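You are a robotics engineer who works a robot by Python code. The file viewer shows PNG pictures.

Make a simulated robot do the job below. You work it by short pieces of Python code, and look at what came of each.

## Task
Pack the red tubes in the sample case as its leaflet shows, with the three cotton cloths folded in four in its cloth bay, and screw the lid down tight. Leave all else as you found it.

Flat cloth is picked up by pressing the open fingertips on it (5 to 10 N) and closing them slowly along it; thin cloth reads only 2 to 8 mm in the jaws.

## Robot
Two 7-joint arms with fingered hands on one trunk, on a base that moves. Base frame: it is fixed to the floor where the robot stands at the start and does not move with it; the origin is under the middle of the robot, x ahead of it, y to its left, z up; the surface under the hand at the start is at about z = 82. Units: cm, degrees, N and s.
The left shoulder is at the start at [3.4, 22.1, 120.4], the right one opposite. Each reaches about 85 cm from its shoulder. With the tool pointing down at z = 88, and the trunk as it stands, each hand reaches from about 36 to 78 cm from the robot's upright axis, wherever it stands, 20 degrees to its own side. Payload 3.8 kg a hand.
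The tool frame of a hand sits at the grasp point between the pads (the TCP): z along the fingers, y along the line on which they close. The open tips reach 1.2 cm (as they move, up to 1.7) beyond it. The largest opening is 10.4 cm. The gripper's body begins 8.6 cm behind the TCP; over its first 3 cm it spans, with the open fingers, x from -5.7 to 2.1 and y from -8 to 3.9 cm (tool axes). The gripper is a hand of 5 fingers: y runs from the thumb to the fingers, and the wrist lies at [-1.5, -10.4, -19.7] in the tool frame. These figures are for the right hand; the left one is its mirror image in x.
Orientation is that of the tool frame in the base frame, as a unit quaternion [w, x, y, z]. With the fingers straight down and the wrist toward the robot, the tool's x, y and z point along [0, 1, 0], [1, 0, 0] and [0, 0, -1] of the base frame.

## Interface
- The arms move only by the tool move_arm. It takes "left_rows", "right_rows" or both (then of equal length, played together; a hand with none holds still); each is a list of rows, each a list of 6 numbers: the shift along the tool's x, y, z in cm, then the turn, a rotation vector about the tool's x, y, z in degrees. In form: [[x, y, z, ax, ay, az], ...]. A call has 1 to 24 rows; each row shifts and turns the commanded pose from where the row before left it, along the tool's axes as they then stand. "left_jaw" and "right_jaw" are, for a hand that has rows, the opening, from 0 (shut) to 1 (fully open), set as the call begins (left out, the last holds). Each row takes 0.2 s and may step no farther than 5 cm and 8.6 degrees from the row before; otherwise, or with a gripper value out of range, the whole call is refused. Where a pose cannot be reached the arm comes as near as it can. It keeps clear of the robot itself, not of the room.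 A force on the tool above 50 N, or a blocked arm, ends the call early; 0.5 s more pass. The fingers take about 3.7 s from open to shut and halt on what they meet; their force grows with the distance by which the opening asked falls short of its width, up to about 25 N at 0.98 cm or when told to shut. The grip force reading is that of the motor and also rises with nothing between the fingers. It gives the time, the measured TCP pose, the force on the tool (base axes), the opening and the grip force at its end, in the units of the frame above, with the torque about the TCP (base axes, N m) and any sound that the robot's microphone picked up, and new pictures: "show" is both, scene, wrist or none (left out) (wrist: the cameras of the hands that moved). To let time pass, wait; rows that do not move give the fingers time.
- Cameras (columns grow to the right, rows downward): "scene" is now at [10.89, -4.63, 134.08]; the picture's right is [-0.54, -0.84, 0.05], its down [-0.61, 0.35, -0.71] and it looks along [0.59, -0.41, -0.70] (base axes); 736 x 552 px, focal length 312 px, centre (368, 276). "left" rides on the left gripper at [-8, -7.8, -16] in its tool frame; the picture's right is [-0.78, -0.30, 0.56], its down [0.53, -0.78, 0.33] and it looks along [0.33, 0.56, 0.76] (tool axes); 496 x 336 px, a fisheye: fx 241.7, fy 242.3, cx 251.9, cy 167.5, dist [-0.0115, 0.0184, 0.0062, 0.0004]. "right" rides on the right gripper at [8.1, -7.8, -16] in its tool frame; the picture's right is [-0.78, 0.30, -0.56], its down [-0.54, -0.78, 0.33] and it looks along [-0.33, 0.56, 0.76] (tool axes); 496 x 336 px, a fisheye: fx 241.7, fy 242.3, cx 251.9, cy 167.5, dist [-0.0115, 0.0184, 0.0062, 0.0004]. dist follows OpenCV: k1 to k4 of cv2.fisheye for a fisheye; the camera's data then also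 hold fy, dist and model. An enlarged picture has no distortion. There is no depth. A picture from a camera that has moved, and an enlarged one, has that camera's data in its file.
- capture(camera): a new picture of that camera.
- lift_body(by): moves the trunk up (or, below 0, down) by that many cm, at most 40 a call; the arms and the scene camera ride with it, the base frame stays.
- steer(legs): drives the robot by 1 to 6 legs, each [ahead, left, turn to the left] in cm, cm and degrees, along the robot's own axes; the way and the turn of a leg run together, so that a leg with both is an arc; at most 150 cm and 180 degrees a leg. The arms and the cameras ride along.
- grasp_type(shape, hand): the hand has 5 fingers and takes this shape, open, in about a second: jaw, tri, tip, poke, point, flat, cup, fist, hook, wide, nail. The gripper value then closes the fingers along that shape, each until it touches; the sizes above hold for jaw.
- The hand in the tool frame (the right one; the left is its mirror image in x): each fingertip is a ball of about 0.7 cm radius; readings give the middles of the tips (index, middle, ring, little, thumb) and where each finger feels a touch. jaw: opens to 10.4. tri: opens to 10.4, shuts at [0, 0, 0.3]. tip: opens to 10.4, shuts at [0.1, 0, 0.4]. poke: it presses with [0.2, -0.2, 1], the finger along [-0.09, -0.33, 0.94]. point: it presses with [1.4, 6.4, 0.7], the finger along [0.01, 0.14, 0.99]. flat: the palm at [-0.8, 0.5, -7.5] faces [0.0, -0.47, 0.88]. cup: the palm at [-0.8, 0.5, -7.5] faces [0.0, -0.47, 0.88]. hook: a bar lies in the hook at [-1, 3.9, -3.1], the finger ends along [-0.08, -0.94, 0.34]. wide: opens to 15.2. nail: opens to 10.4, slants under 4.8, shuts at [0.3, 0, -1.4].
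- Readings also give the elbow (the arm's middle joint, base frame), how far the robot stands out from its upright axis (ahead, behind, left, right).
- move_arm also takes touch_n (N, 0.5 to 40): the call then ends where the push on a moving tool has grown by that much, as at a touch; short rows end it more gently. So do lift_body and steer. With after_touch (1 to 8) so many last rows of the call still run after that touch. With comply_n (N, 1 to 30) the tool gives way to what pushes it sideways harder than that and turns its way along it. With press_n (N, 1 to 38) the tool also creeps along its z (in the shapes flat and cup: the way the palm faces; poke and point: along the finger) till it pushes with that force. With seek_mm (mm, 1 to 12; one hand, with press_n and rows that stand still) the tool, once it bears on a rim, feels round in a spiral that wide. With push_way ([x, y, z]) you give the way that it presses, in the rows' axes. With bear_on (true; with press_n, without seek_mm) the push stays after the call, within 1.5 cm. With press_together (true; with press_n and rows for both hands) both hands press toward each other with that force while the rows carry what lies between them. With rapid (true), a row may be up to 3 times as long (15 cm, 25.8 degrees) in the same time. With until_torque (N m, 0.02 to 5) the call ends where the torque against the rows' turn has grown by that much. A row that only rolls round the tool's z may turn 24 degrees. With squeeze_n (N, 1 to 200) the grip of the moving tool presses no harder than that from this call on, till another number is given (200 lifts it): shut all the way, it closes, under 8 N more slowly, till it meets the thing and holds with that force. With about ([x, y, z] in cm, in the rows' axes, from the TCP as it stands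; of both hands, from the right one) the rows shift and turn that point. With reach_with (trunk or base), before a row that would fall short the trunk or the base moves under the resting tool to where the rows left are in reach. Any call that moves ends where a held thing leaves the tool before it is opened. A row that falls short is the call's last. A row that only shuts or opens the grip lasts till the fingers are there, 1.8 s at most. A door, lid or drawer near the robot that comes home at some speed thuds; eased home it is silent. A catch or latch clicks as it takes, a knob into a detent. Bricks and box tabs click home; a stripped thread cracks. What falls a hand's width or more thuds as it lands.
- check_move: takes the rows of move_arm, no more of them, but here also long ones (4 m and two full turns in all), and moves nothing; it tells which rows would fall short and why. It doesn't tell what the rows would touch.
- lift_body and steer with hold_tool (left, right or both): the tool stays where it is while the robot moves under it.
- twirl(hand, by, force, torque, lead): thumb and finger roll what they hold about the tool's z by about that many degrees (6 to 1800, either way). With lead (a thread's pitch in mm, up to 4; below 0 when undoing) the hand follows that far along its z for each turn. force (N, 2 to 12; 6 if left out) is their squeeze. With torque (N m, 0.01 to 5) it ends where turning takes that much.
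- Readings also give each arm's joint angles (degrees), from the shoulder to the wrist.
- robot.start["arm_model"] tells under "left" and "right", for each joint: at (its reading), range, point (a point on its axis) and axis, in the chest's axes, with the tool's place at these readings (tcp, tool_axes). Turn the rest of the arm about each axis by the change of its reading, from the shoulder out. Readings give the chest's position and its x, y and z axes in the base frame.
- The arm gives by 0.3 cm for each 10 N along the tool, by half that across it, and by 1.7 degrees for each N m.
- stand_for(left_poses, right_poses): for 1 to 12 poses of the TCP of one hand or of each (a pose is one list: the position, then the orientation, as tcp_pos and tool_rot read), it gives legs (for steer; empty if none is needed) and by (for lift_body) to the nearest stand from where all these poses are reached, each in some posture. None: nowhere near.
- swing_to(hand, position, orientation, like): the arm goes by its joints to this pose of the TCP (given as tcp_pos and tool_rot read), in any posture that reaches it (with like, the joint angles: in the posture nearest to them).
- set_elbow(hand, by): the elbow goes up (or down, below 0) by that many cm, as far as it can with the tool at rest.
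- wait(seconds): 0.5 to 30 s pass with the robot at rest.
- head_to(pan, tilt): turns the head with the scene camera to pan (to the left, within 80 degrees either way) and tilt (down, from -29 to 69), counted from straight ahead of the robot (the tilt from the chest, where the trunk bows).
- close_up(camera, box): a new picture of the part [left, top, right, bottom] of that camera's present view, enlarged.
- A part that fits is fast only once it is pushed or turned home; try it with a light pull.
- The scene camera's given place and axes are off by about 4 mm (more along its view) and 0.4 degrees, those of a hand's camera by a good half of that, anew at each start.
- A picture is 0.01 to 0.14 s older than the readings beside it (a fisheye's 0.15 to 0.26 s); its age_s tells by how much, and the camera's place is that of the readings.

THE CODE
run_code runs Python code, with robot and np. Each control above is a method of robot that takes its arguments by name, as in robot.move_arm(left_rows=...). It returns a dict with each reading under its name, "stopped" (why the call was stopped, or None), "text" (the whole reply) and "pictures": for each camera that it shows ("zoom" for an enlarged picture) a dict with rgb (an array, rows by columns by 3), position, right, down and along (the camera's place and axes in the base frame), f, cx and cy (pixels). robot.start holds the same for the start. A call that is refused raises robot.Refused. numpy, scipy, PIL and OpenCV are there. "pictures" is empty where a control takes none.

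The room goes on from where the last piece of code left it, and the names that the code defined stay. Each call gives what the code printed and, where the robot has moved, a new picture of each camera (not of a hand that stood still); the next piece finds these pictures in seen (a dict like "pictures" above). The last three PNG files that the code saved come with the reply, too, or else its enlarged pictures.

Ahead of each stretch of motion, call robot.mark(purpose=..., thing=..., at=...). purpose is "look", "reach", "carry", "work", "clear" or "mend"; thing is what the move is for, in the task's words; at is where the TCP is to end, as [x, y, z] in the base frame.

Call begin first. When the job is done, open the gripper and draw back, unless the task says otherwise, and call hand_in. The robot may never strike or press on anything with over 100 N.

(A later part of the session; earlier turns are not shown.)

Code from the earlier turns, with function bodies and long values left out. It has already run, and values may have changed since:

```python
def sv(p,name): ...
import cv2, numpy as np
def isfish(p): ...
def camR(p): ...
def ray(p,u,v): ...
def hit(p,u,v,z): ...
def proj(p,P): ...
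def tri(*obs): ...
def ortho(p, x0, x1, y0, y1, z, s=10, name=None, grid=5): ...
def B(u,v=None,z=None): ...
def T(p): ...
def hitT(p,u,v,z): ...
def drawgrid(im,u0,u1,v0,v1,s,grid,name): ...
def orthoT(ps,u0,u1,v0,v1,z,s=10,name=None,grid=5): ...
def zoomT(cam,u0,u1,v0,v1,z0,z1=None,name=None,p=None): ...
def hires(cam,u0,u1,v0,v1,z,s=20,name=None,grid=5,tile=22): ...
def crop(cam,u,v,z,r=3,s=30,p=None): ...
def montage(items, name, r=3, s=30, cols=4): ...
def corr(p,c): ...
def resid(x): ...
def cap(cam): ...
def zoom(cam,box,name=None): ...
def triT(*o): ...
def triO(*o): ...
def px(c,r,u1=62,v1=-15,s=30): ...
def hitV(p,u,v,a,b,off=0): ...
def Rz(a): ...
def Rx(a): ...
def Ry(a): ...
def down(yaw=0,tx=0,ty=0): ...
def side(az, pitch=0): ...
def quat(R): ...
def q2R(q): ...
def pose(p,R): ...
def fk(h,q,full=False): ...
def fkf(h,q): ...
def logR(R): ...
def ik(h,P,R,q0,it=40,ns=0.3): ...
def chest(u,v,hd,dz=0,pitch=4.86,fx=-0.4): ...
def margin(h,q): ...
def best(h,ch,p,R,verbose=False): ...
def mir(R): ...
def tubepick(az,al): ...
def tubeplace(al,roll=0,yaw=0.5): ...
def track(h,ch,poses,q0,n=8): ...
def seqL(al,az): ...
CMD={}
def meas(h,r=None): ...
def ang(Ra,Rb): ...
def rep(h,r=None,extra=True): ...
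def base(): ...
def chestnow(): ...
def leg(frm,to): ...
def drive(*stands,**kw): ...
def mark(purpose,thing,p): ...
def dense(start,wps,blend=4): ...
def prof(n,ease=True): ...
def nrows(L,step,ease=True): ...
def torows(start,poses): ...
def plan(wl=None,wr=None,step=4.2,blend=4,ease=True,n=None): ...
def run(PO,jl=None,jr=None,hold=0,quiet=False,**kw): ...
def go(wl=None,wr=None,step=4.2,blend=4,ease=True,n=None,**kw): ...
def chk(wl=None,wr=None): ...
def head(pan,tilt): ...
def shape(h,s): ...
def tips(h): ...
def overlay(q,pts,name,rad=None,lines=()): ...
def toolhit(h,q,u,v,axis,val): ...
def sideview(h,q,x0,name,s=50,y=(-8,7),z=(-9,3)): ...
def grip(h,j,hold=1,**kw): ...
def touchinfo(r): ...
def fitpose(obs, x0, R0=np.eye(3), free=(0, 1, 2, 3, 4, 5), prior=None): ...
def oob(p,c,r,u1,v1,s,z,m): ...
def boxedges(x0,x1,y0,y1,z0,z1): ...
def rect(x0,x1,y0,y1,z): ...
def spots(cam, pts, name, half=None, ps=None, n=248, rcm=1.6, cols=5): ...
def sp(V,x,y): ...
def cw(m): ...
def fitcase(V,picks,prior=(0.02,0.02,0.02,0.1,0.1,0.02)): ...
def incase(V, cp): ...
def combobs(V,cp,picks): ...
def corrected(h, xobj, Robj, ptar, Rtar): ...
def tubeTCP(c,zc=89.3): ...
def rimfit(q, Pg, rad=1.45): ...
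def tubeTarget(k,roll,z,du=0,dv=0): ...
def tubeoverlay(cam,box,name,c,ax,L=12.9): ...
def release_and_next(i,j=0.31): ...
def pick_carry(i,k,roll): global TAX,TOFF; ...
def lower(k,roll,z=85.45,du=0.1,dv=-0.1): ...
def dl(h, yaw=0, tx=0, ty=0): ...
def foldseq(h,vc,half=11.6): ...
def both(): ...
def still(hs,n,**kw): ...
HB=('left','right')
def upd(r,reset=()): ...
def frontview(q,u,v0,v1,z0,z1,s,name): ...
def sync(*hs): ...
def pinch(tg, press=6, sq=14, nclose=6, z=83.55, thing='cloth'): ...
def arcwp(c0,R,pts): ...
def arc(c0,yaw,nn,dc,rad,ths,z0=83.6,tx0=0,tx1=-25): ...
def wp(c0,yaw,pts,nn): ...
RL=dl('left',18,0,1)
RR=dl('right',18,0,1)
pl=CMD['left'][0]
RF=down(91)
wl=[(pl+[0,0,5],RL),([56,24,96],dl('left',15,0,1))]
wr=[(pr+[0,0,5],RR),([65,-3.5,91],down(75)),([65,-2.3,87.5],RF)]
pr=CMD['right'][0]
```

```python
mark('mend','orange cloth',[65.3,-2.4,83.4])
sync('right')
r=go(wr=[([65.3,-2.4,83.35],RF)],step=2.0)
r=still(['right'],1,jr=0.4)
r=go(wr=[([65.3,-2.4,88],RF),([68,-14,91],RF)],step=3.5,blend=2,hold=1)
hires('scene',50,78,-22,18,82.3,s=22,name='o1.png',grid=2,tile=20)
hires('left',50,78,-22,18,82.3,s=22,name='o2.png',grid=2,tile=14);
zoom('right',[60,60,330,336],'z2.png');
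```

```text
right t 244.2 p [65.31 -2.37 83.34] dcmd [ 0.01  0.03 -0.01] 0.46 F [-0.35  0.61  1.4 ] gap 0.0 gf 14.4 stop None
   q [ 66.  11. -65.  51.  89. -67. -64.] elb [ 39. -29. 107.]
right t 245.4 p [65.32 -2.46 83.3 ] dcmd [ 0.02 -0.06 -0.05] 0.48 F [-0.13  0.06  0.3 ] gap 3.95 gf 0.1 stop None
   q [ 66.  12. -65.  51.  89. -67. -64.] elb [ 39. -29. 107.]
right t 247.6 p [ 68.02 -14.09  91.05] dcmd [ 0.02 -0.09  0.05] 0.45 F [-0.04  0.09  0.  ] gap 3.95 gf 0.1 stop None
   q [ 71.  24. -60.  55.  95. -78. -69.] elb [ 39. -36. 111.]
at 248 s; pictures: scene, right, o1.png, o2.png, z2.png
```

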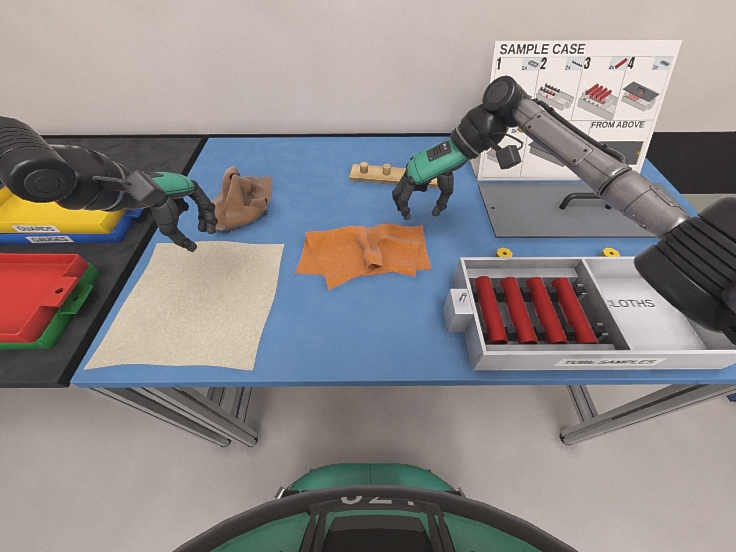

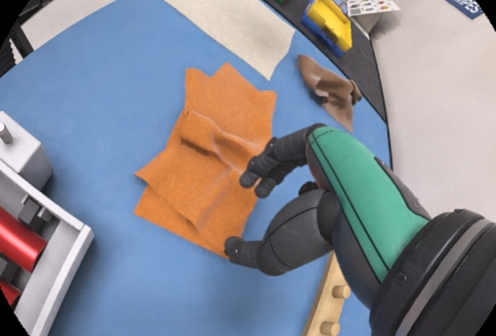

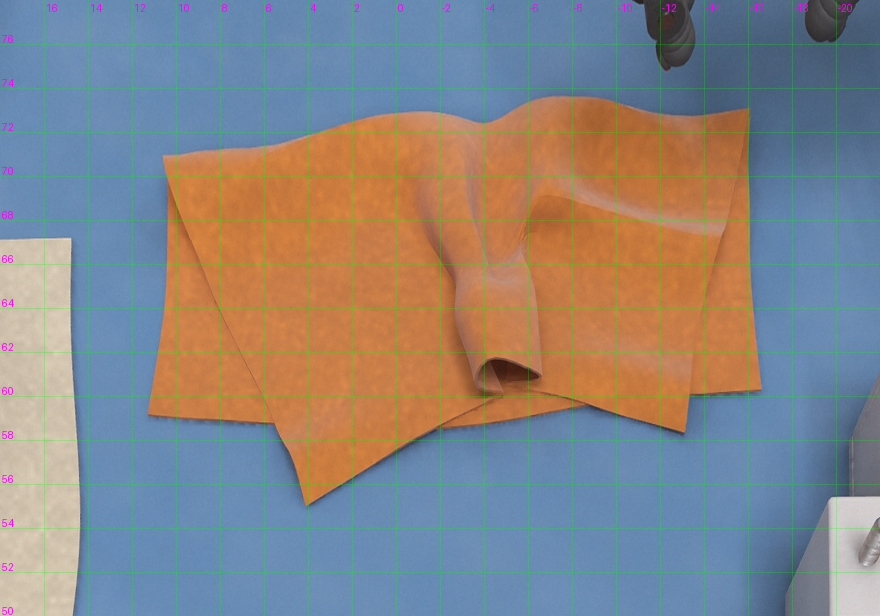

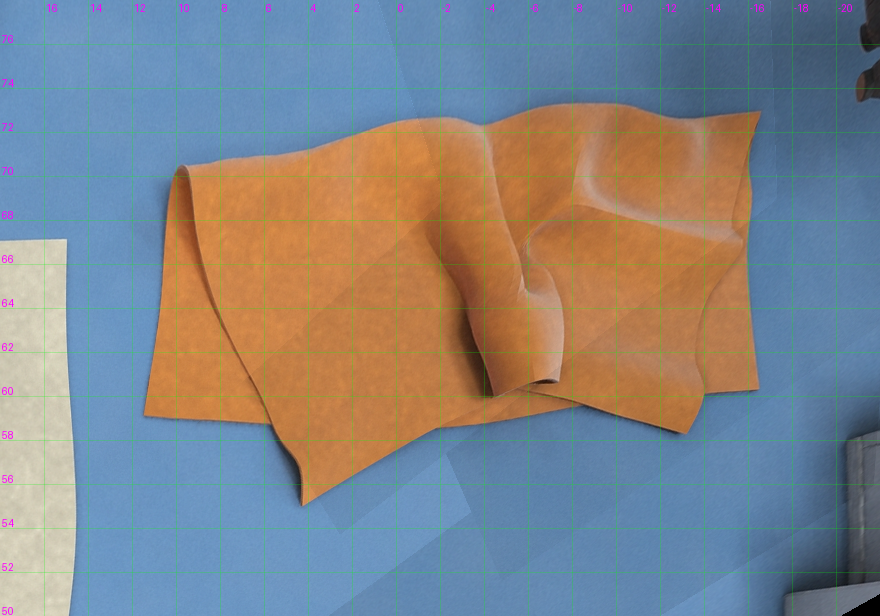

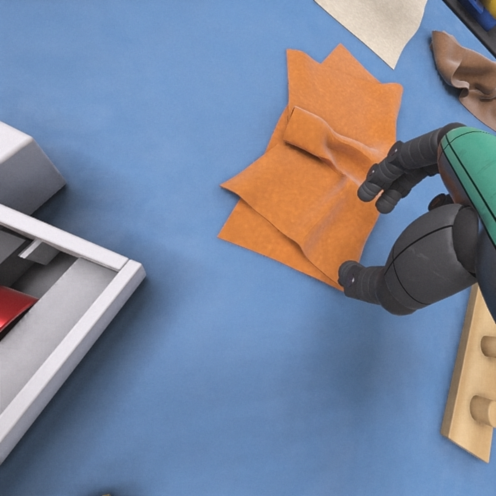

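```python
sync(*HB)
RLc=down(-87.5); RRc=down(92.5)
# TCP = corner + 0.6 inside the near edge, 1.35 inside the side edge
cl0=np.array([59.1,11.4]); cr0=np.array([60.3,-16.5]); e=(cr0-cl0)/np.linalg.norm(cr0-cl0); n=np.array([-e[1],e[0]])
tl=cl0+0.7*n+1.45*e; tr=cr0+0.7*n-1.2*e
mark('mend','orange cloth',[*tl,83])
wl=[([*tl,89],RLc),([*tl,85],RLc)]; wr=[([*tr,89],RRc),([*tr,85],RRc)]
test=lambda c,R:[([*c,83],R),([55,c[1],98],R),([49,c[1],113],R),([52,c[1],109.5],R),([67,c[1],96],R),([53,c[1],84],R)]
chk(wl=wl+test(tl,RLc),wr=wr+test(tr,RRc))
r=go(wl=wl,wr=wr,jl=0.2,jr=0.18,step=4,blend=2,hold=1); both()
hires('left',55,66,4,16,82.15,s=40,name='o1.png',grid=1,tile=12); hires('right',55,66,-21,-9,82.15,s=40,name='o2.png',grid=1,tile=12);
print(tips('left')[[0,1,4]],tips('right')[[0,1,4]])
```

```text
every row is in reach
left fingertips at the last pose, as now bent (base frame): [[51.6, -12.1, 83.6], [53.1, -12.8, 83.6], [55.5, -10.6, 89.5], [56.7, -10.8, 90.2], [53.6, -8.5, 83.7]]
right fingertips at the last pose, as now bent (base frame): [[43.7, -30.9, 83.5], [45.3, -31.4, 83.6], [45.7, -35.3, 89.4], [46.7, -35.9, 90.1], [42.6, -36.5, 83.6]]
left t 250.8 p [59.96 10.04 84.97] dcmd [ 0.1   0.06 -0.03] 0.3 F [ 0.02 -0.32  0.2 ] gap 2.08 gf 0.2 stop None
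   q [ 67.  45. -75.  81. 104. -62. -63.] elb [ 33.  37. 110.]
right t 250.8 p [ 60.94 -15.09  84.96] dcmd [-0.01  0.18 -0.04] 0.3 F [-0.22  0.02  0.1 ] gap 1.73 gf 0.0 stop None
   q [ 59.  36. -61.  76.  95. -71. -65.] elb [ 34. -41. 107.]
left [[-0.83, 1.63, 0.39], [0.95, 1.72, 0.42]] [-0.05, -1.87, 0.33] None
right [[0.92, 1.6, 0.36], [-0.94, 1.62, 0.39]] [0.02, -1.67, 0.33] None
[[59.2   8.38 84.58]
 [60.99  8.37 84.55]
 [59.82 11.91 84.64]] [[ 59.95 -13.53  84.61]
 [ 61.81 -13.43  84.57]
 [ 60.99 -16.76  84.63]]
at 251 s; pictures: scene, right, left, o1.png, o2.png
```

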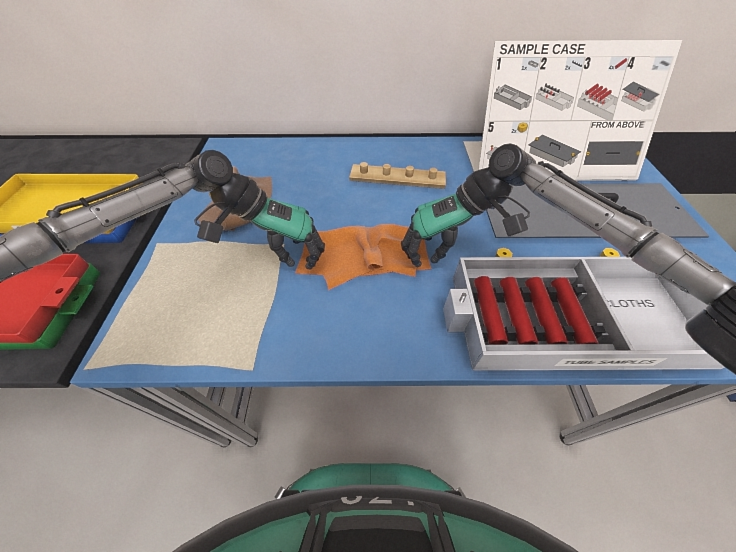

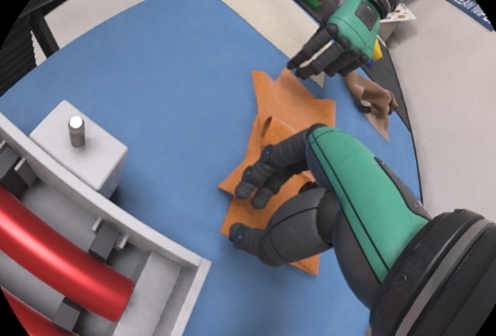

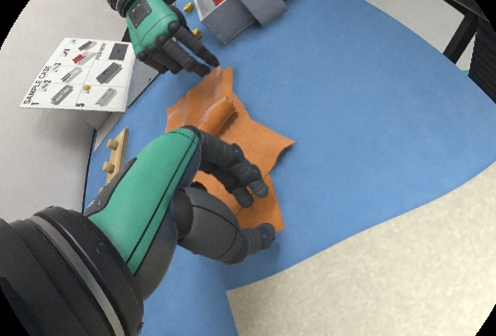

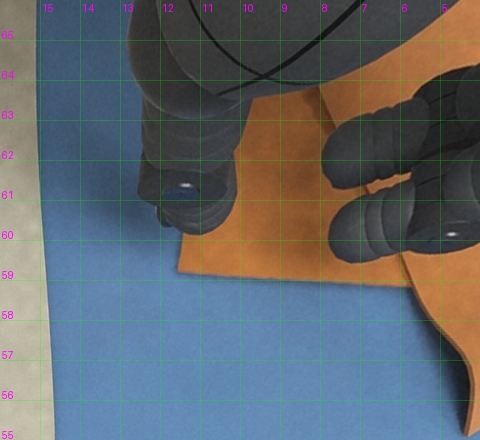

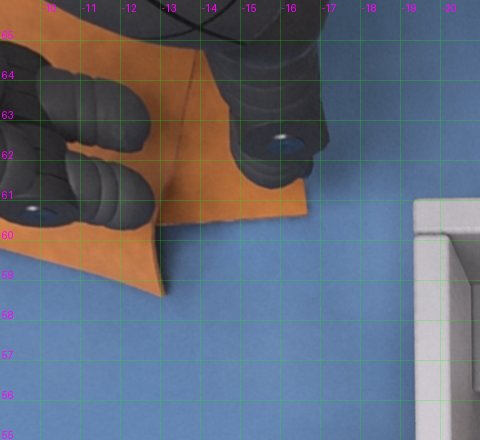

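```python
def edgepinch(tg,press=6,sq=14,z=83.6,nshift=4,nclose=3):
    # tg: {hand:(u,v,R,shift along tool y while closing)}
    hs=list(tg); kw={('wl' if h=='left' else 'wr'):[([tg[h][0],tg[h][1],z],tg[h][2])] for h in hs}
    go(**kw,step=2.0,quiet=True)
    still(hs,4,press_n=press,quiet=True)
    PO={}
    for h in hs:
        p,R=CMD[h]; y=R[:,1]*np.array([1,1,0]); y/=np.linalg.norm(y)
        PO[h]=[(p+y*tg[h][3]*min(1,(k+1)/nshift),R) for k in range(nshift+nclose)]
    r=run(PO,**{('jl' if h=='left' else 'jr'):0 for h in hs},press_n=press,squeeze_n=sq)
    for h in hs:
        print(h,r[h+'_fingertips'][:2],r[h+'_fingertips'][4]); CMD[h]=(CMD[h][0]-[0,0,0.35],CMD[h][1])
    return r
r=edgepinch({'left':(59.9,10.1,RLc,1.3),'right':(61.3,-15.55,RRc,1.2)})
hires('scene',50,78,-22,18,82.3,s=22,name='o1.png',grid=2,tile=20)
pl=CMD['left'][0]; pr=CMD['right'][0]
r=go(wl=[(pl+[0,0,4.5],RLc)],wr=[(pr+[0,0,4.5],RRc)],step=1.8,hold=1); both()
zoom('left',[200,120,350,300],'z1.png'); zoom('right',[150,120,300,300],'z2.png');
```

```text
left t 254.5 p [60.13  8.81 83.17] dcmd [0. 0. 0.] 0.0 F [0.65 0.8  5.9 ] gap 0.0 gf 13.6 stop None
   q [ 65.  42. -75.  79. 103. -60. -64.] elb [ 33.  36. 109.]
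right t 254.5 p [ 61.33 -14.22  82.98] dcmd [0. 0. 0.] 0.0 F [-0.58 -0.45  3.1 ] gap 0.0 gf 14.4 stop None
   q [ 58.  33. -62.  72.  94. -70. -67.] elb [ 34. -40. 106.]
left [[-0.86, 0.13, 0.34], [0.72, 0.09, 0.45]] [-0.12, -0.45, 0.43]
right [[0.88, 0.07, 0.49], [-1.19, -0.19, 0.38]] [-0.1, 0.09, 0.28]
left t 257.0 p [60.09  8.82 87.31] dcmd [-0.04  0.01 -0.01] 0.32 F [ 0.39 -0.71 -0.1 ] gap 0.0 gf 2.8 stop None
   q [ 68.  44. -73.  83. 103. -64. -60.] elb [ 33.  36. 111.]
right t 257.0 p [ 61.23 -14.29  87.22] dcmd [-0.1  -0.07  0.09] 0.22 F [-0.37 -0.15 -0.1 ] gap 0.0 gf 3.0 stop None
   q [ 61.  35. -60.  77.  94. -73. -63.] elb [ 34. -41. 107.]
left [[-0.85, 0.28, 0.43], [1.0, 0.31, 0.3]] [-0.05, -0.41, 0.27] None
right [[0.96, 0.52, 0.46], [-0.99, 0.09, 0.22]] [0.03, -0.12, 0.05] None
at 257 s; pictures: scene, right, left, o1.png, z1.png, z2.png
```

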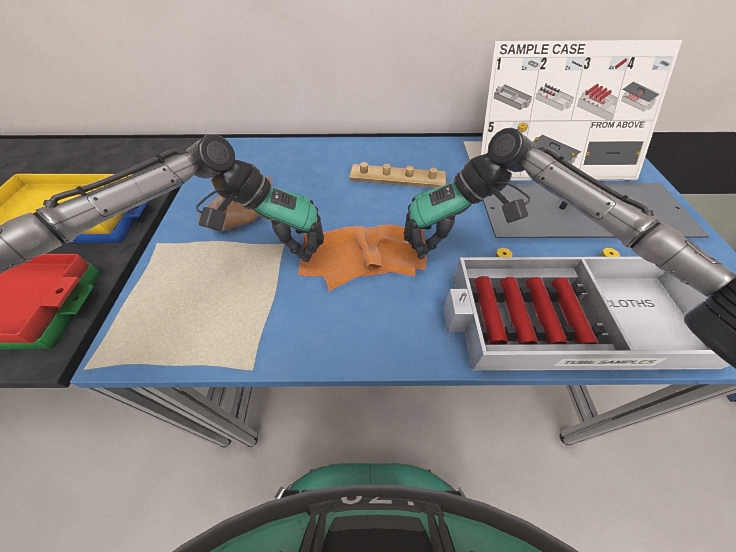

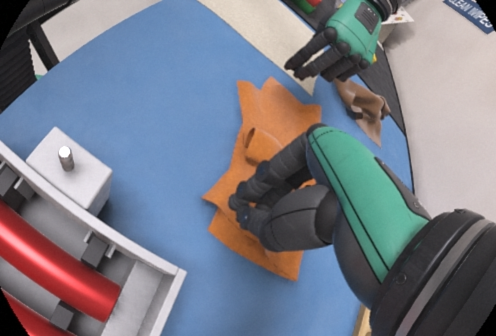

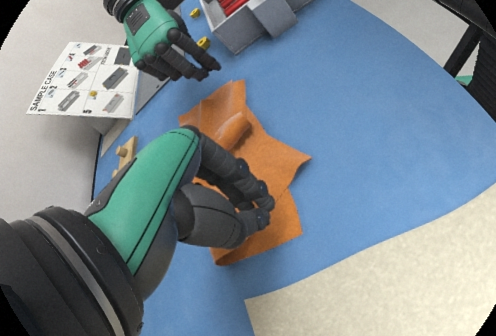

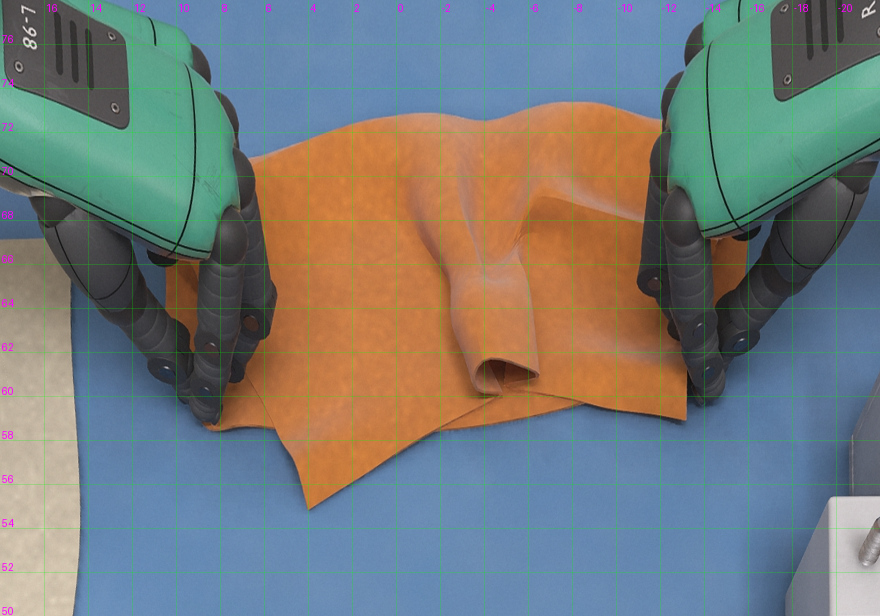

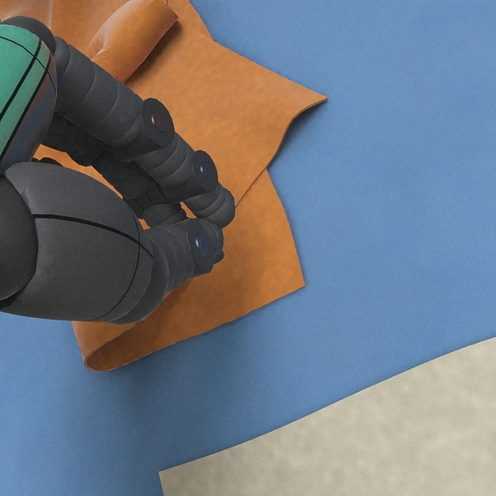

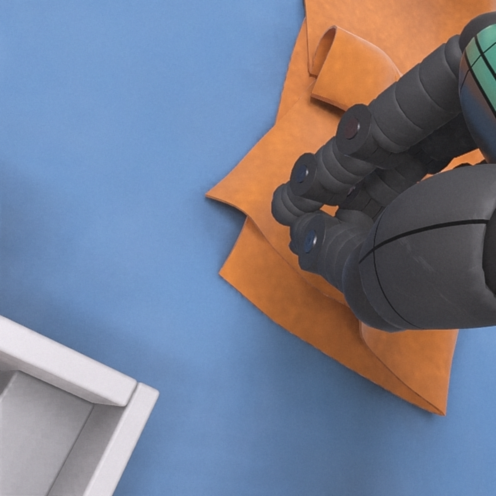

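```python
sync(*HB)
RL=dl('left',0,0,2); RR=dl('right',18,0,2)
mark('mend','orange cloth',[68.55,7.4,83])
wl=[([66,9,89.5],down(-30)),([68.55,7.4,86],RL)]; wr=[([68,-14,89.5],down(45)),([70.45,-12.7,86],RR)]
chk(wl=wl,wr=wr)
r=go(wl=wl,wr=wr,jl=0.25,jr=0.25,step=4,blend=2,hold=1); both()
hires('left',56,76,0,16,82.3,s=30,name='o1.png',grid=1,tile=12); hires('right',56,76,-20,-4,82.3,s=30,name='o2.png',grid=1,tile=12);
print(tips('left')[[0,1,4]],tips('right')[[0,1,4]])
```

```text
every row is in reach
left fingertips at the last pose, as now bent (base frame): [[66.2, -19.6, 85.6], [66.9, -17.8, 85.6], [66.7, -15.9, 91.8], [67.1, -14.8, 92.4], [65.9, -18.5, 85.7]]
right fingertips at the last pose, as now bent (base frame): [[61.3, -36.9, 85.5], [60.7, -38.9, 85.7], [59.9, -40.6, 92.0], [59.7, -41.8, 92.5], [60.6, -37.8, 85.9]]
left t 260.3 p [68.47  7.41 85.93] dcmd [-0.08  0.01 -0.07] 0.39 F [0.37 0.15 0.  ] gap 2.77 gf 0.0 stop None
   q [ 69.  36. -79.  88.  39. -62.  60.] elb [ 35.  33. 110.]
right t 260.3 p [ 70.42 -12.64  85.95] dcmd [-0.03  0.06 -0.05] 0.2 F [-0.43 -0.28  0.1 ] gap 2.4 gf 0.0 stop None
   q [ 60.  30. -64.  80.  44. -58.  30.] elb [ 35. -39. 106.]
left [[-0.8, 1.85, 0.34], [0.88, 2.05, 0.41]] [0.02, -2.11, 0.28] None
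right [[0.87, 1.95, 0.41], [-0.86, 2.09, 0.36]] [0.02, -2.11, 0.29] None
[[70.31  6.59 85.61]
 [70.52  8.26 85.48]
 [66.35  7.42 85.66]] [[ 72.   -11.2   85.56]
 [ 72.67 -12.8   85.56]
 [ 68.4  -13.27  85.67]]
at 260 s; pictures: scene, right, left, o1.png, o2.png
```

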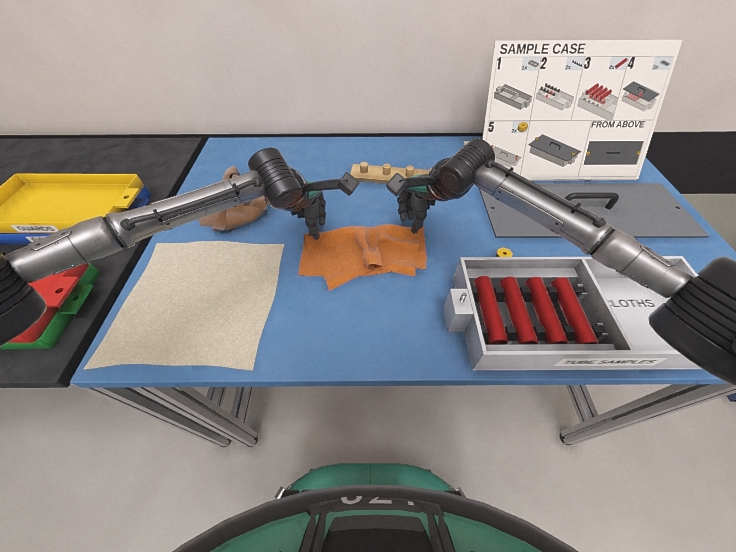

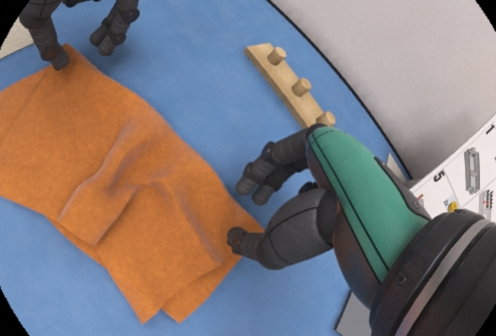

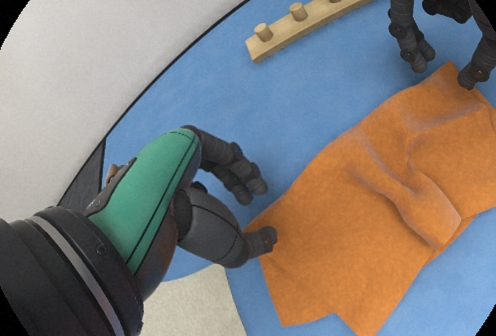

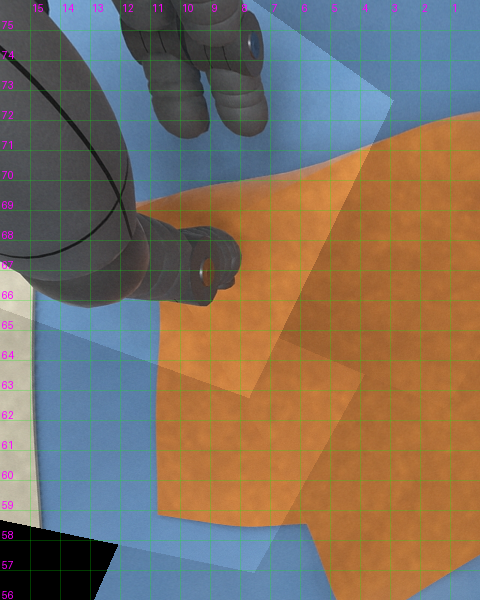

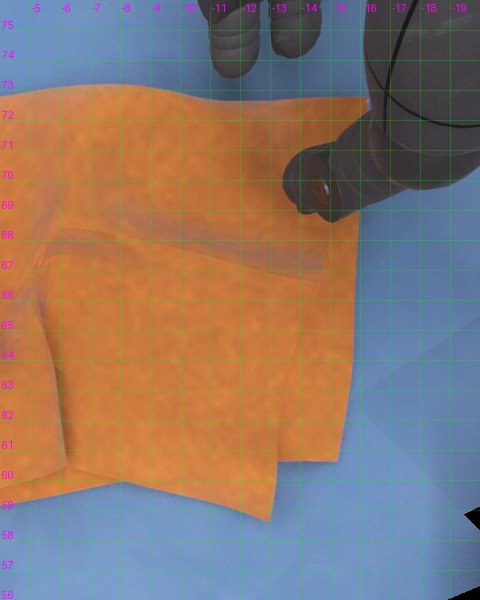

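```python
r=pinch({'left':(67.65,7.3,RL),'right':(70.35,-12.6,RR)},z=83.9,press=6)
pl=CMD['left'][0]; pr=CMD['right'][0]
for h in HB: CMD[h]=(CMD[h][0]-[0,0,0.35],CMD[h][1])
r=go(wl=[(pl+[-1,0,4],RL)],wr=[(pr+[-1,0,4],RR)],step=1.8); both()
if min(r['left_finger_force'],r['right_finger_force'])>8:
    sep=np.linalg.norm((pl-pr)[:2]); print(sep)
    r=go(wl=[([60,7.4,94],dl('left',6,0,2)),([55,7.5,99.5],dl('left',10,0,2))],wr=[([61.5,7.4-sep+.1,94],dl('right',13,0,2)),([55,7.5-sep,99.5],dl('right',10,0,2))],step=2.6,hold=3); both()
    q=zoomT('scene',50,60,-19,15,81,100,name='z1.png'); frontview(q,54.7,-20,16,78,101,24,'o1.png')
```

```text
left t 262.7 p [67.52  7.27 83.14] dcmd [0. 0. 0.] 0.0 F [-0.02 -0.22  4.8 ] gap 2.8 gf 2.1 stop None
   q [ 66.  36. -80.  88.  36. -59.  62.] elb [ 35.  33. 109.]
right t 262.7 p [ 70.31 -12.57  83.25] dcmd [0. 0. 0.] 0.0 F [-0.2 -0.3  4.3] gap 2.4 gf 0.1 stop None
   q [ 58.  29. -65.  77.  42. -54.  30.] elb [ 35. -38. 105.]
left t 265.7 p [67.61  7.25 82.92] dcmd [0. 0. 0.] 0.0 F [0.37 0.15 5.5 ] gap 0.88 gf 14.2 stop None
   q [ 66.  36. -80.  88.  36. -59.  62.] elb [ 35.  33. 108.]
right t 265.7 p [ 70.37 -12.35  83.25] dcmd [0. 0. 0.] 0.0 F [0.58 1.52 5.7 ] gap 0.0 gf 13.7 stop None
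   q [ 58.  29. -64.  77.  42. -54.  30.] elb [ 35. -38. 105.]
left [[-0.76, 0.88, 0.23], [0.89, 0.78, 0.28]] [-0.22, -0.29, 0.07]
right [[0.91, 0.3, 0.4], [-0.79, 0.52, 0.41]] [0.05, -1.13, 0.3]
left t 267.2 p [66.57  7.3  86.91] dcmd [-0.05  0.06 -0.01] 0.34 F [-0.11  0.82 -0.5 ] gap 0.5 gf 14.4 stop None
   q [ 68.  39. -78.  94.  38. -65.  62.] elb [ 35.  34. 110.]
right t 267.2 p [ 69.42 -12.55  87.13] dcmd [ 0.05 -0.19 -0.12] 0.14 F [ 0.11  0.26 -0.4 ] gap 0.0 gf 13.9 stop None
   q [ 60.  32. -63.  84.  43. -60.  32.] elb [ 35. -39. 106.]
left [[-0.84, 0.49, 0.23], [0.98, 0.65, 0.25]] [-0.03, -0.15, -0.02] None
right [[0.91, 0.3, 0.4], [-0.76, 0.5, 0.37]] [0.05, -1.13, 0.3] None
19.791078798286865
left t 270.3 p [55.    7.53 99.53] dcmd [-0.    0.03  0.03] 0.27 F [ 0.41 -0.48  0.1 ] gap 0.28 gf 13.5 stop None
   q [ 74.  56. -70. 127.  51. -78.  60.] elb [ 30.  41. 115.]
right t 270.3 p [ 55.01 -12.49  99.41] dcmd [ 0.01 -0.2  -0.09] 0.38 F [-0.39  0.17  0.  ] gap 0.0 gf 13.8 stop None
   q [ 60.  45. -57. 125.  43. -88.  57.] elb [ 32. -45. 109.]
left [[-0.87, 0.64, 0.27], [0.96, 0.52, 0.32]] [-0.29, -0.07, 0.02] None
right [[0.91, 0.3, 0.4], [-0.76, 0.5, 0.37]] [0.05, -1.13, 0.3] None
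at 271 s; pictures: scene, right, left, z1.png, o1.png
```

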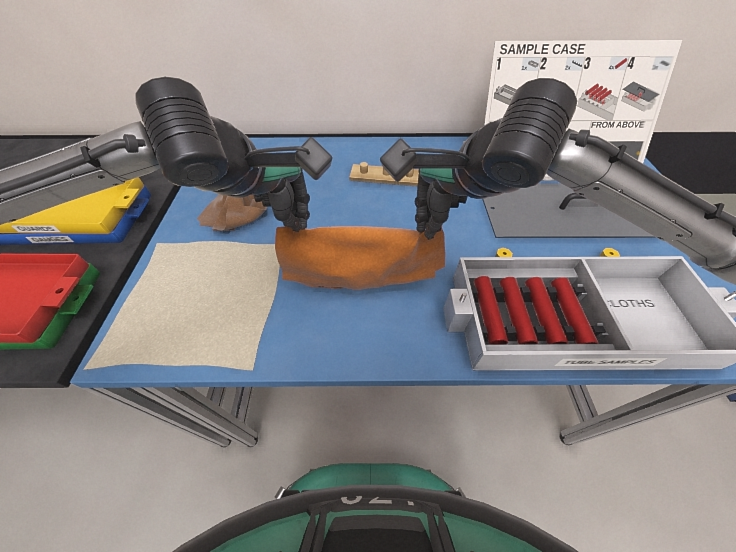

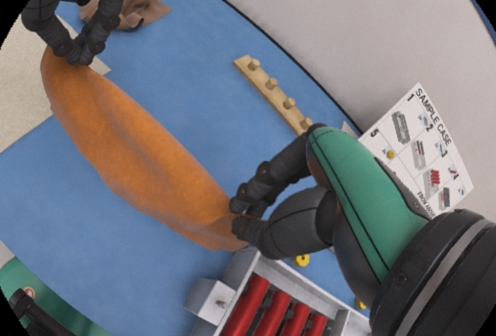

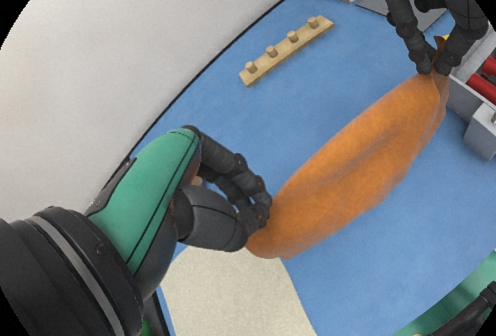

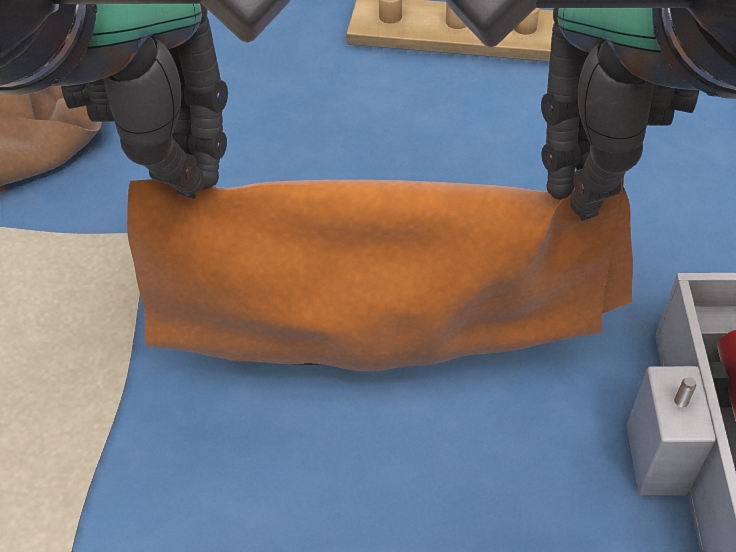

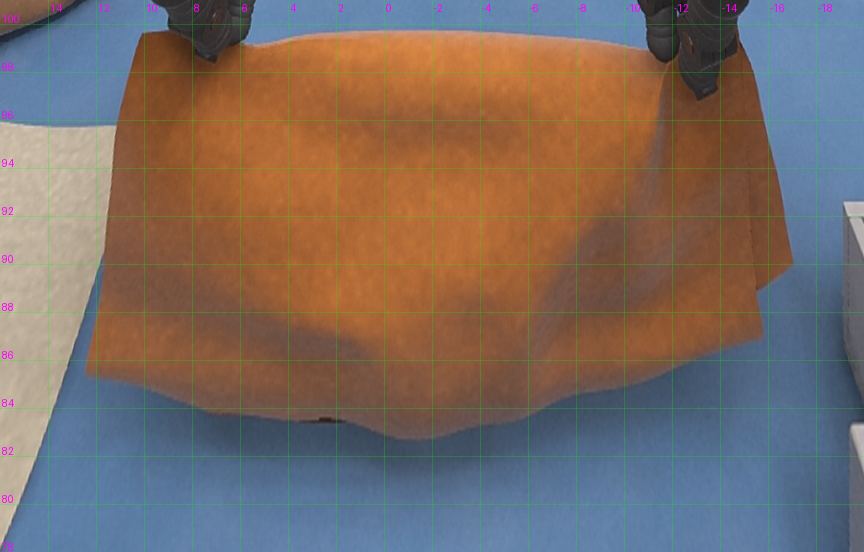

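```python
pl=CMD['left'][0]; pr=CMD['right'][0]; RLk=CMD['left'][1]; RRk=CMD['right'][1]
mark('work','orange cloth',[56,pl[1],84.1])
r=go(wl=[([70.5,pl[1]+.3,99.5],RLk)],wr=[([70.5,pr[1]+.3,99.5],RRk)],step=2.6,hold=2)
A=[(68.5,96.8),(56,84.3)]
r=go(wl=[([u,pl[1]+.3,z],RLk) for u,z in A],wr=[([u,pr[1]+.3,z],RRk) for u,z in A],step=1.8,blend=2); both()
r=still(HB,1,jl=0.27,jr=0.27)
pl=CMD['left'][0]; pr=CMD['right'][0]
r=go(wl=[(pl+[0,0,4],RLk),([60,17,93],dl('left',25,0,1))],wr=[(pr+[0,0,4],RRk),([58,-17,94],dl('right',30,0,1))],step=3.5,blend=2,hold=1)
hires('scene',50,78,-22,18,82.3,s=22,name='o1.png',grid=2,tile=20)
hires('left',50,78,-22,18,82.3,s=22,name='o2.png',grid=2,tile=14);
hires('right',50,78,-22,18,82.3,s=22,name='o3.png',grid=2,tile=14);
```

```text
left t 273.2 p [70.48  7.81 99.54] dcmd [-0.02  0.01  0.04] 0.27 F [ 0.37 -0.39  0.1 ] gap 0.0 gf 13.9 stop None
   q [ 79.  38. -71.  89.  56. -69.  41.] elb [ 36.  34. 115.]
right t 273.2 p [ 70.47 -12.14  99.35] dcmd [-0.03 -0.15 -0.15] 0.36 F [-0.11  0.28  0.1 ] gap 0.0 gf 13.9 stop None
   q [ 70.  29. -58.  87.  45. -77.  39.] elb [ 38. -38. 111.]
left t 276.3 p [55.95  7.84 84.28] dcmd [-0.05  0.04 -0.02] 0.43 F [ 0.61 -0.72  0.4 ] gap 0.0 gf 13.6 stop None
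   q [ 60.  53. -80. 116.  32. -61.  64.] elb [ 29.  39. 109.]
right t 276.3 p [ 55.95 -12.17  84.25] dcmd [-0.05 -0.18 -0.05] 0.22 F [0.07 0.89 1.5 ] gap 0.0 gf 13.7 stop None
   q [ 47.  43. -66. 114.  26. -70.  58.] elb [ 29. -44. 104.]
left [[-0.92, 0.65, 0.35], [0.86, 0.22, 0.2]] [-0.21, -0.05, -0.1] None
right [[0.91, 0.3, 0.4], [-0.76, 0.5, 0.37]] [0.05, -1.13, 0.3] None
left t 277.5 p [56.01  7.85 84.28] dcmd [ 0.01  0.05 -0.02] 0.08 F [ 0.41 -0.48  0.7 ] gap 2.85 gf 0.1 stop None
   q [ 60.  53. -80. 116.  31. -61.  64.] elb [ 29.  40. 109.]
right t 277.5 p [ 56.   -12.21  84.13] dcmd [-0.   -0.22 -0.17] 0.37 F [-0.07  0.19  0.3 ] gap 2.77 gf 0.1 stop None
   q [ 47.  43. -66. 114.  26. -70.  58.] elb [ 29. -44. 104.]
left t 279.7 p [59.95 17.02 93.02] dcmd [-0.05  0.02  0.02] 0.18 F [ 0.32 -0.52  0.1 ] gap 2.85 gf 0.1 stop None
   q [ 69.  66. -73. 112.  65. -52.  24.] elb [ 26.  44. 115.]
right t 279.7 p [ 58.03 -17.17  93.9 ] dcmd [ 0.03 -0.17 -0.1 ] 0.29 F [-0.52  0.22 -0.1 ] gap 2.77 gf 0.0 stop None
   q [ 56.  55. -58. 116.  56. -64.  27.] elb [ 29. -49. 110.]
at 280 s; pictures: scene, right, left, o1.png, o2.png, o3.png
```

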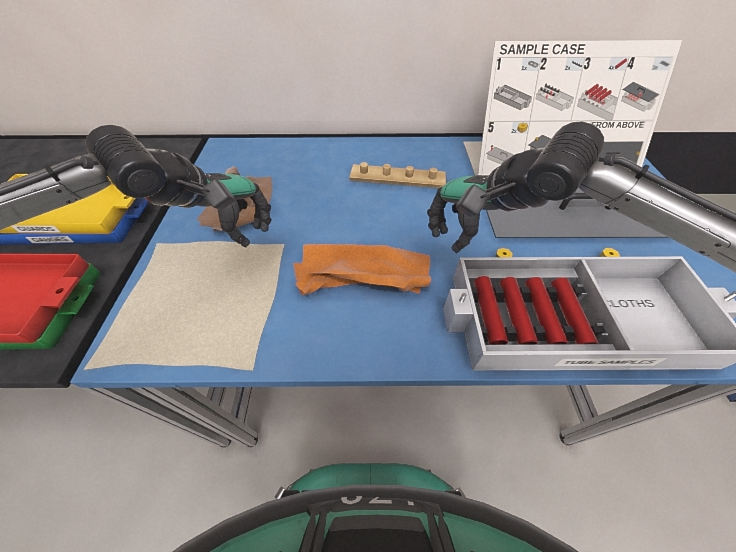

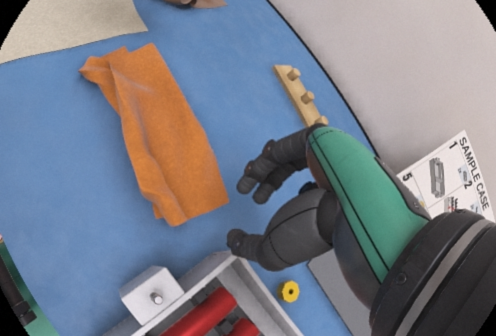

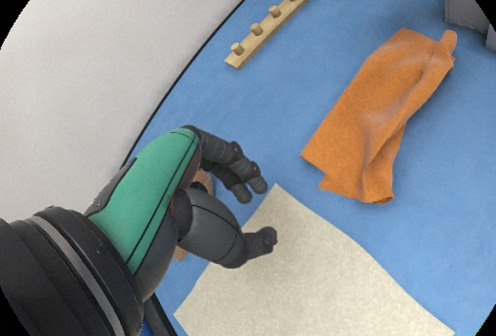

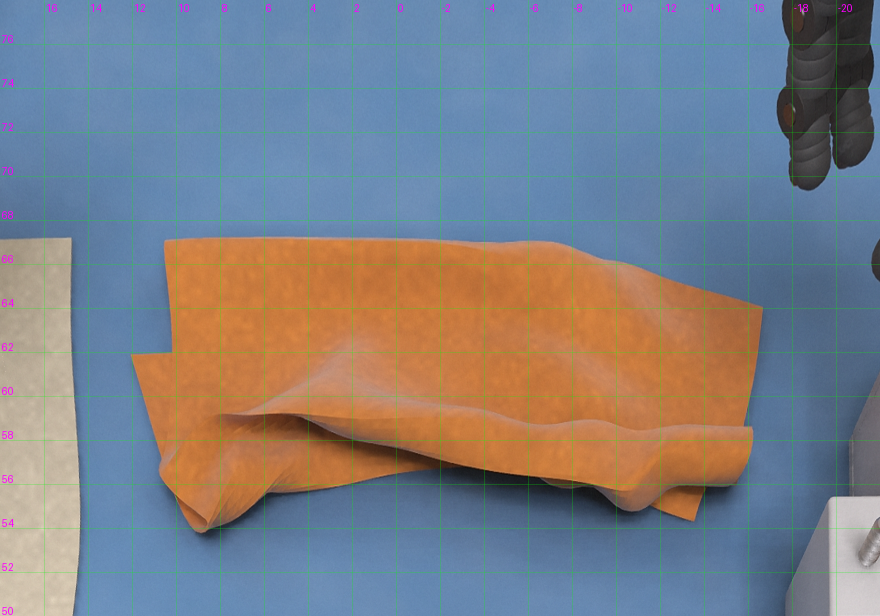

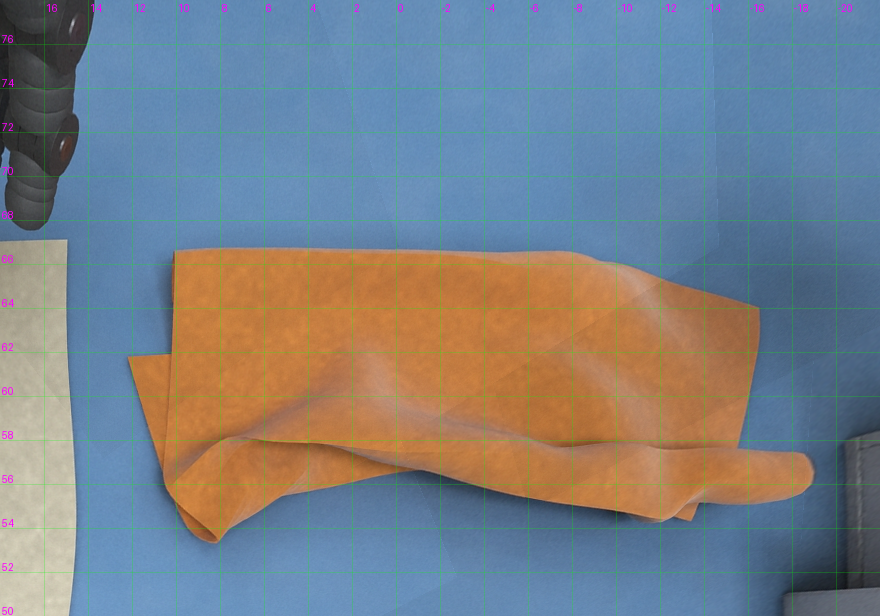

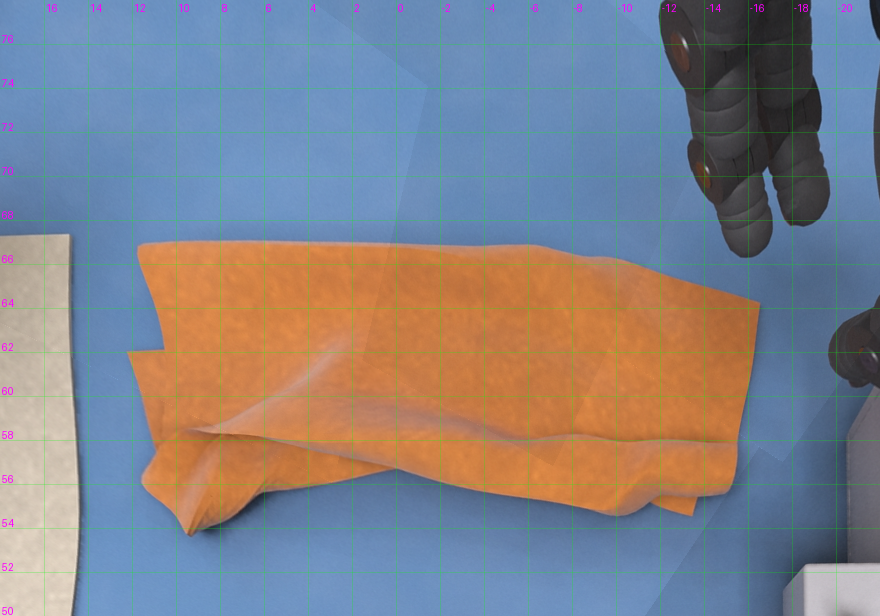

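```python
import inspect
V=cap('scene')
from PIL import Image
Image.fromarray(V['rgb']).save('scene_now.png')
hires('scene',35,100,-30,48,82.2,12,'top_now.png')
```

```text
at 280 s; pictures: scene_now.png, top_now.png
```

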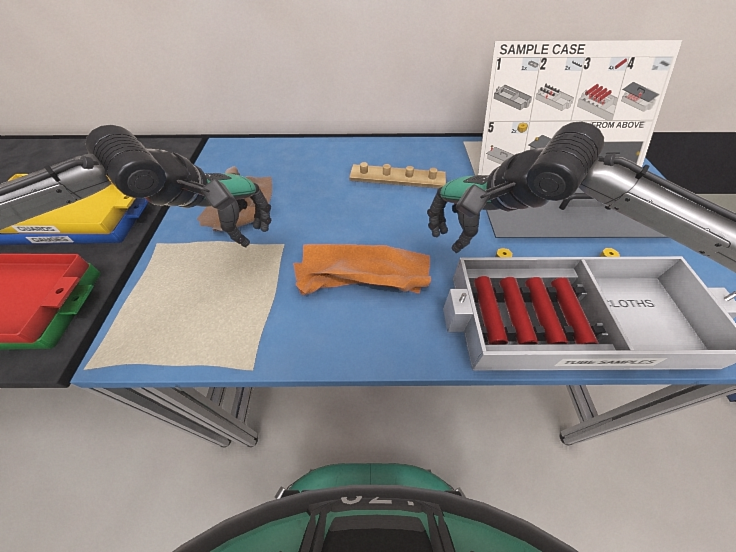

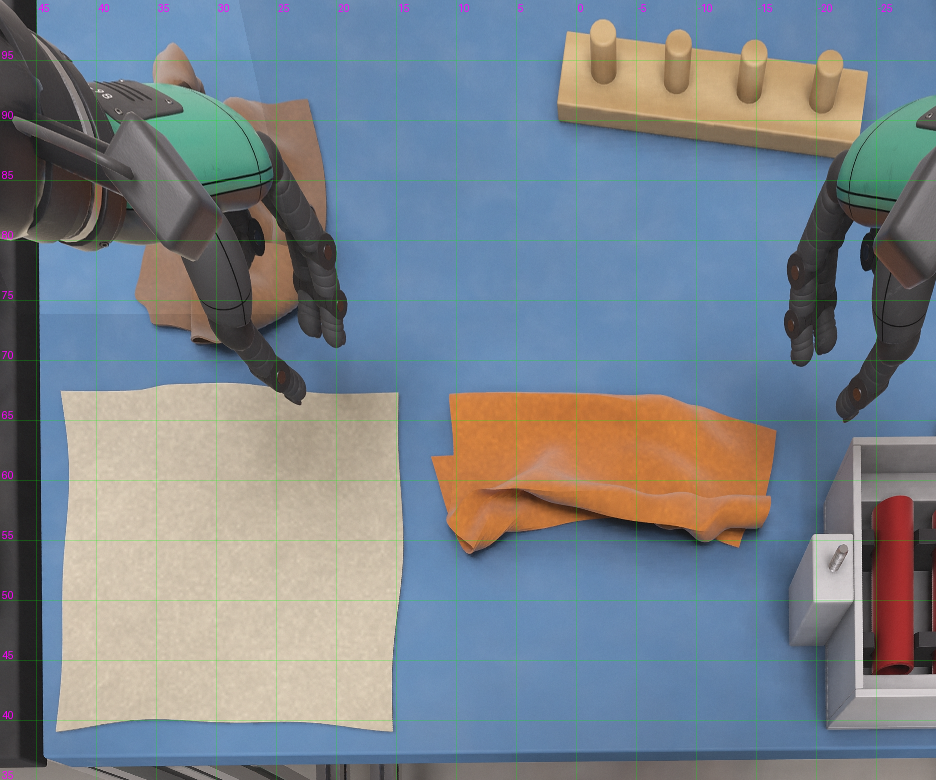

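```python
a=zoomT('scene',51,70,-19,15,82,85,'z_scene.png')
b=zoomT('left',51,70,-19,15,82,85,'z_left.png')
c=zoomT('right',51,70,-19,15,82,85,'z_right.png')
```

```text
at 280 s; pictures: z_scene.png, z_left.png, z_right.png
```

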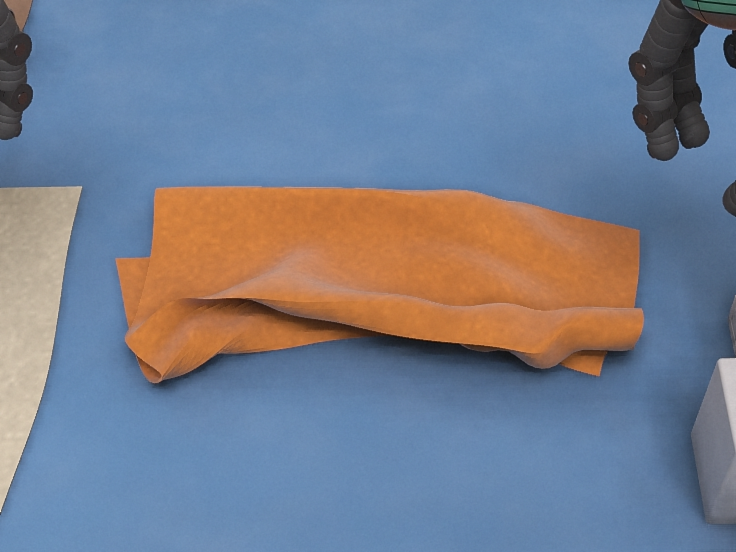

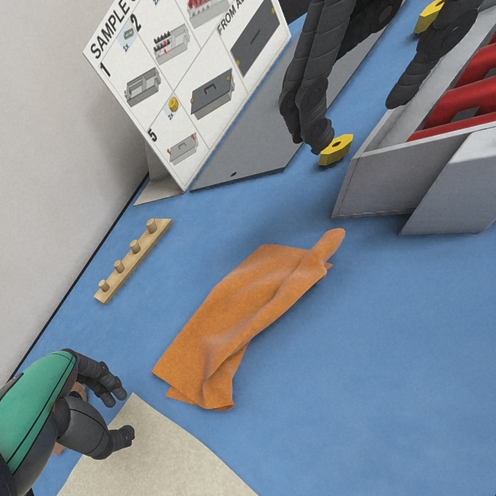

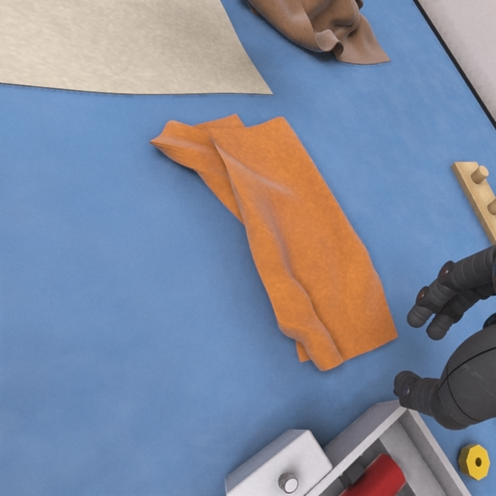

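```python
a=zoomT('scene',53,69,3,14,82,84,'z1.png')
b=zoomT('scene',53,69,-18,-4,82,84,'z2.png')
c=zoomT('right',53,69,-18,-4,82,84,'z3.png')
```

```text
at 280 s; pictures: z1.png, z2.png, z3.png
```

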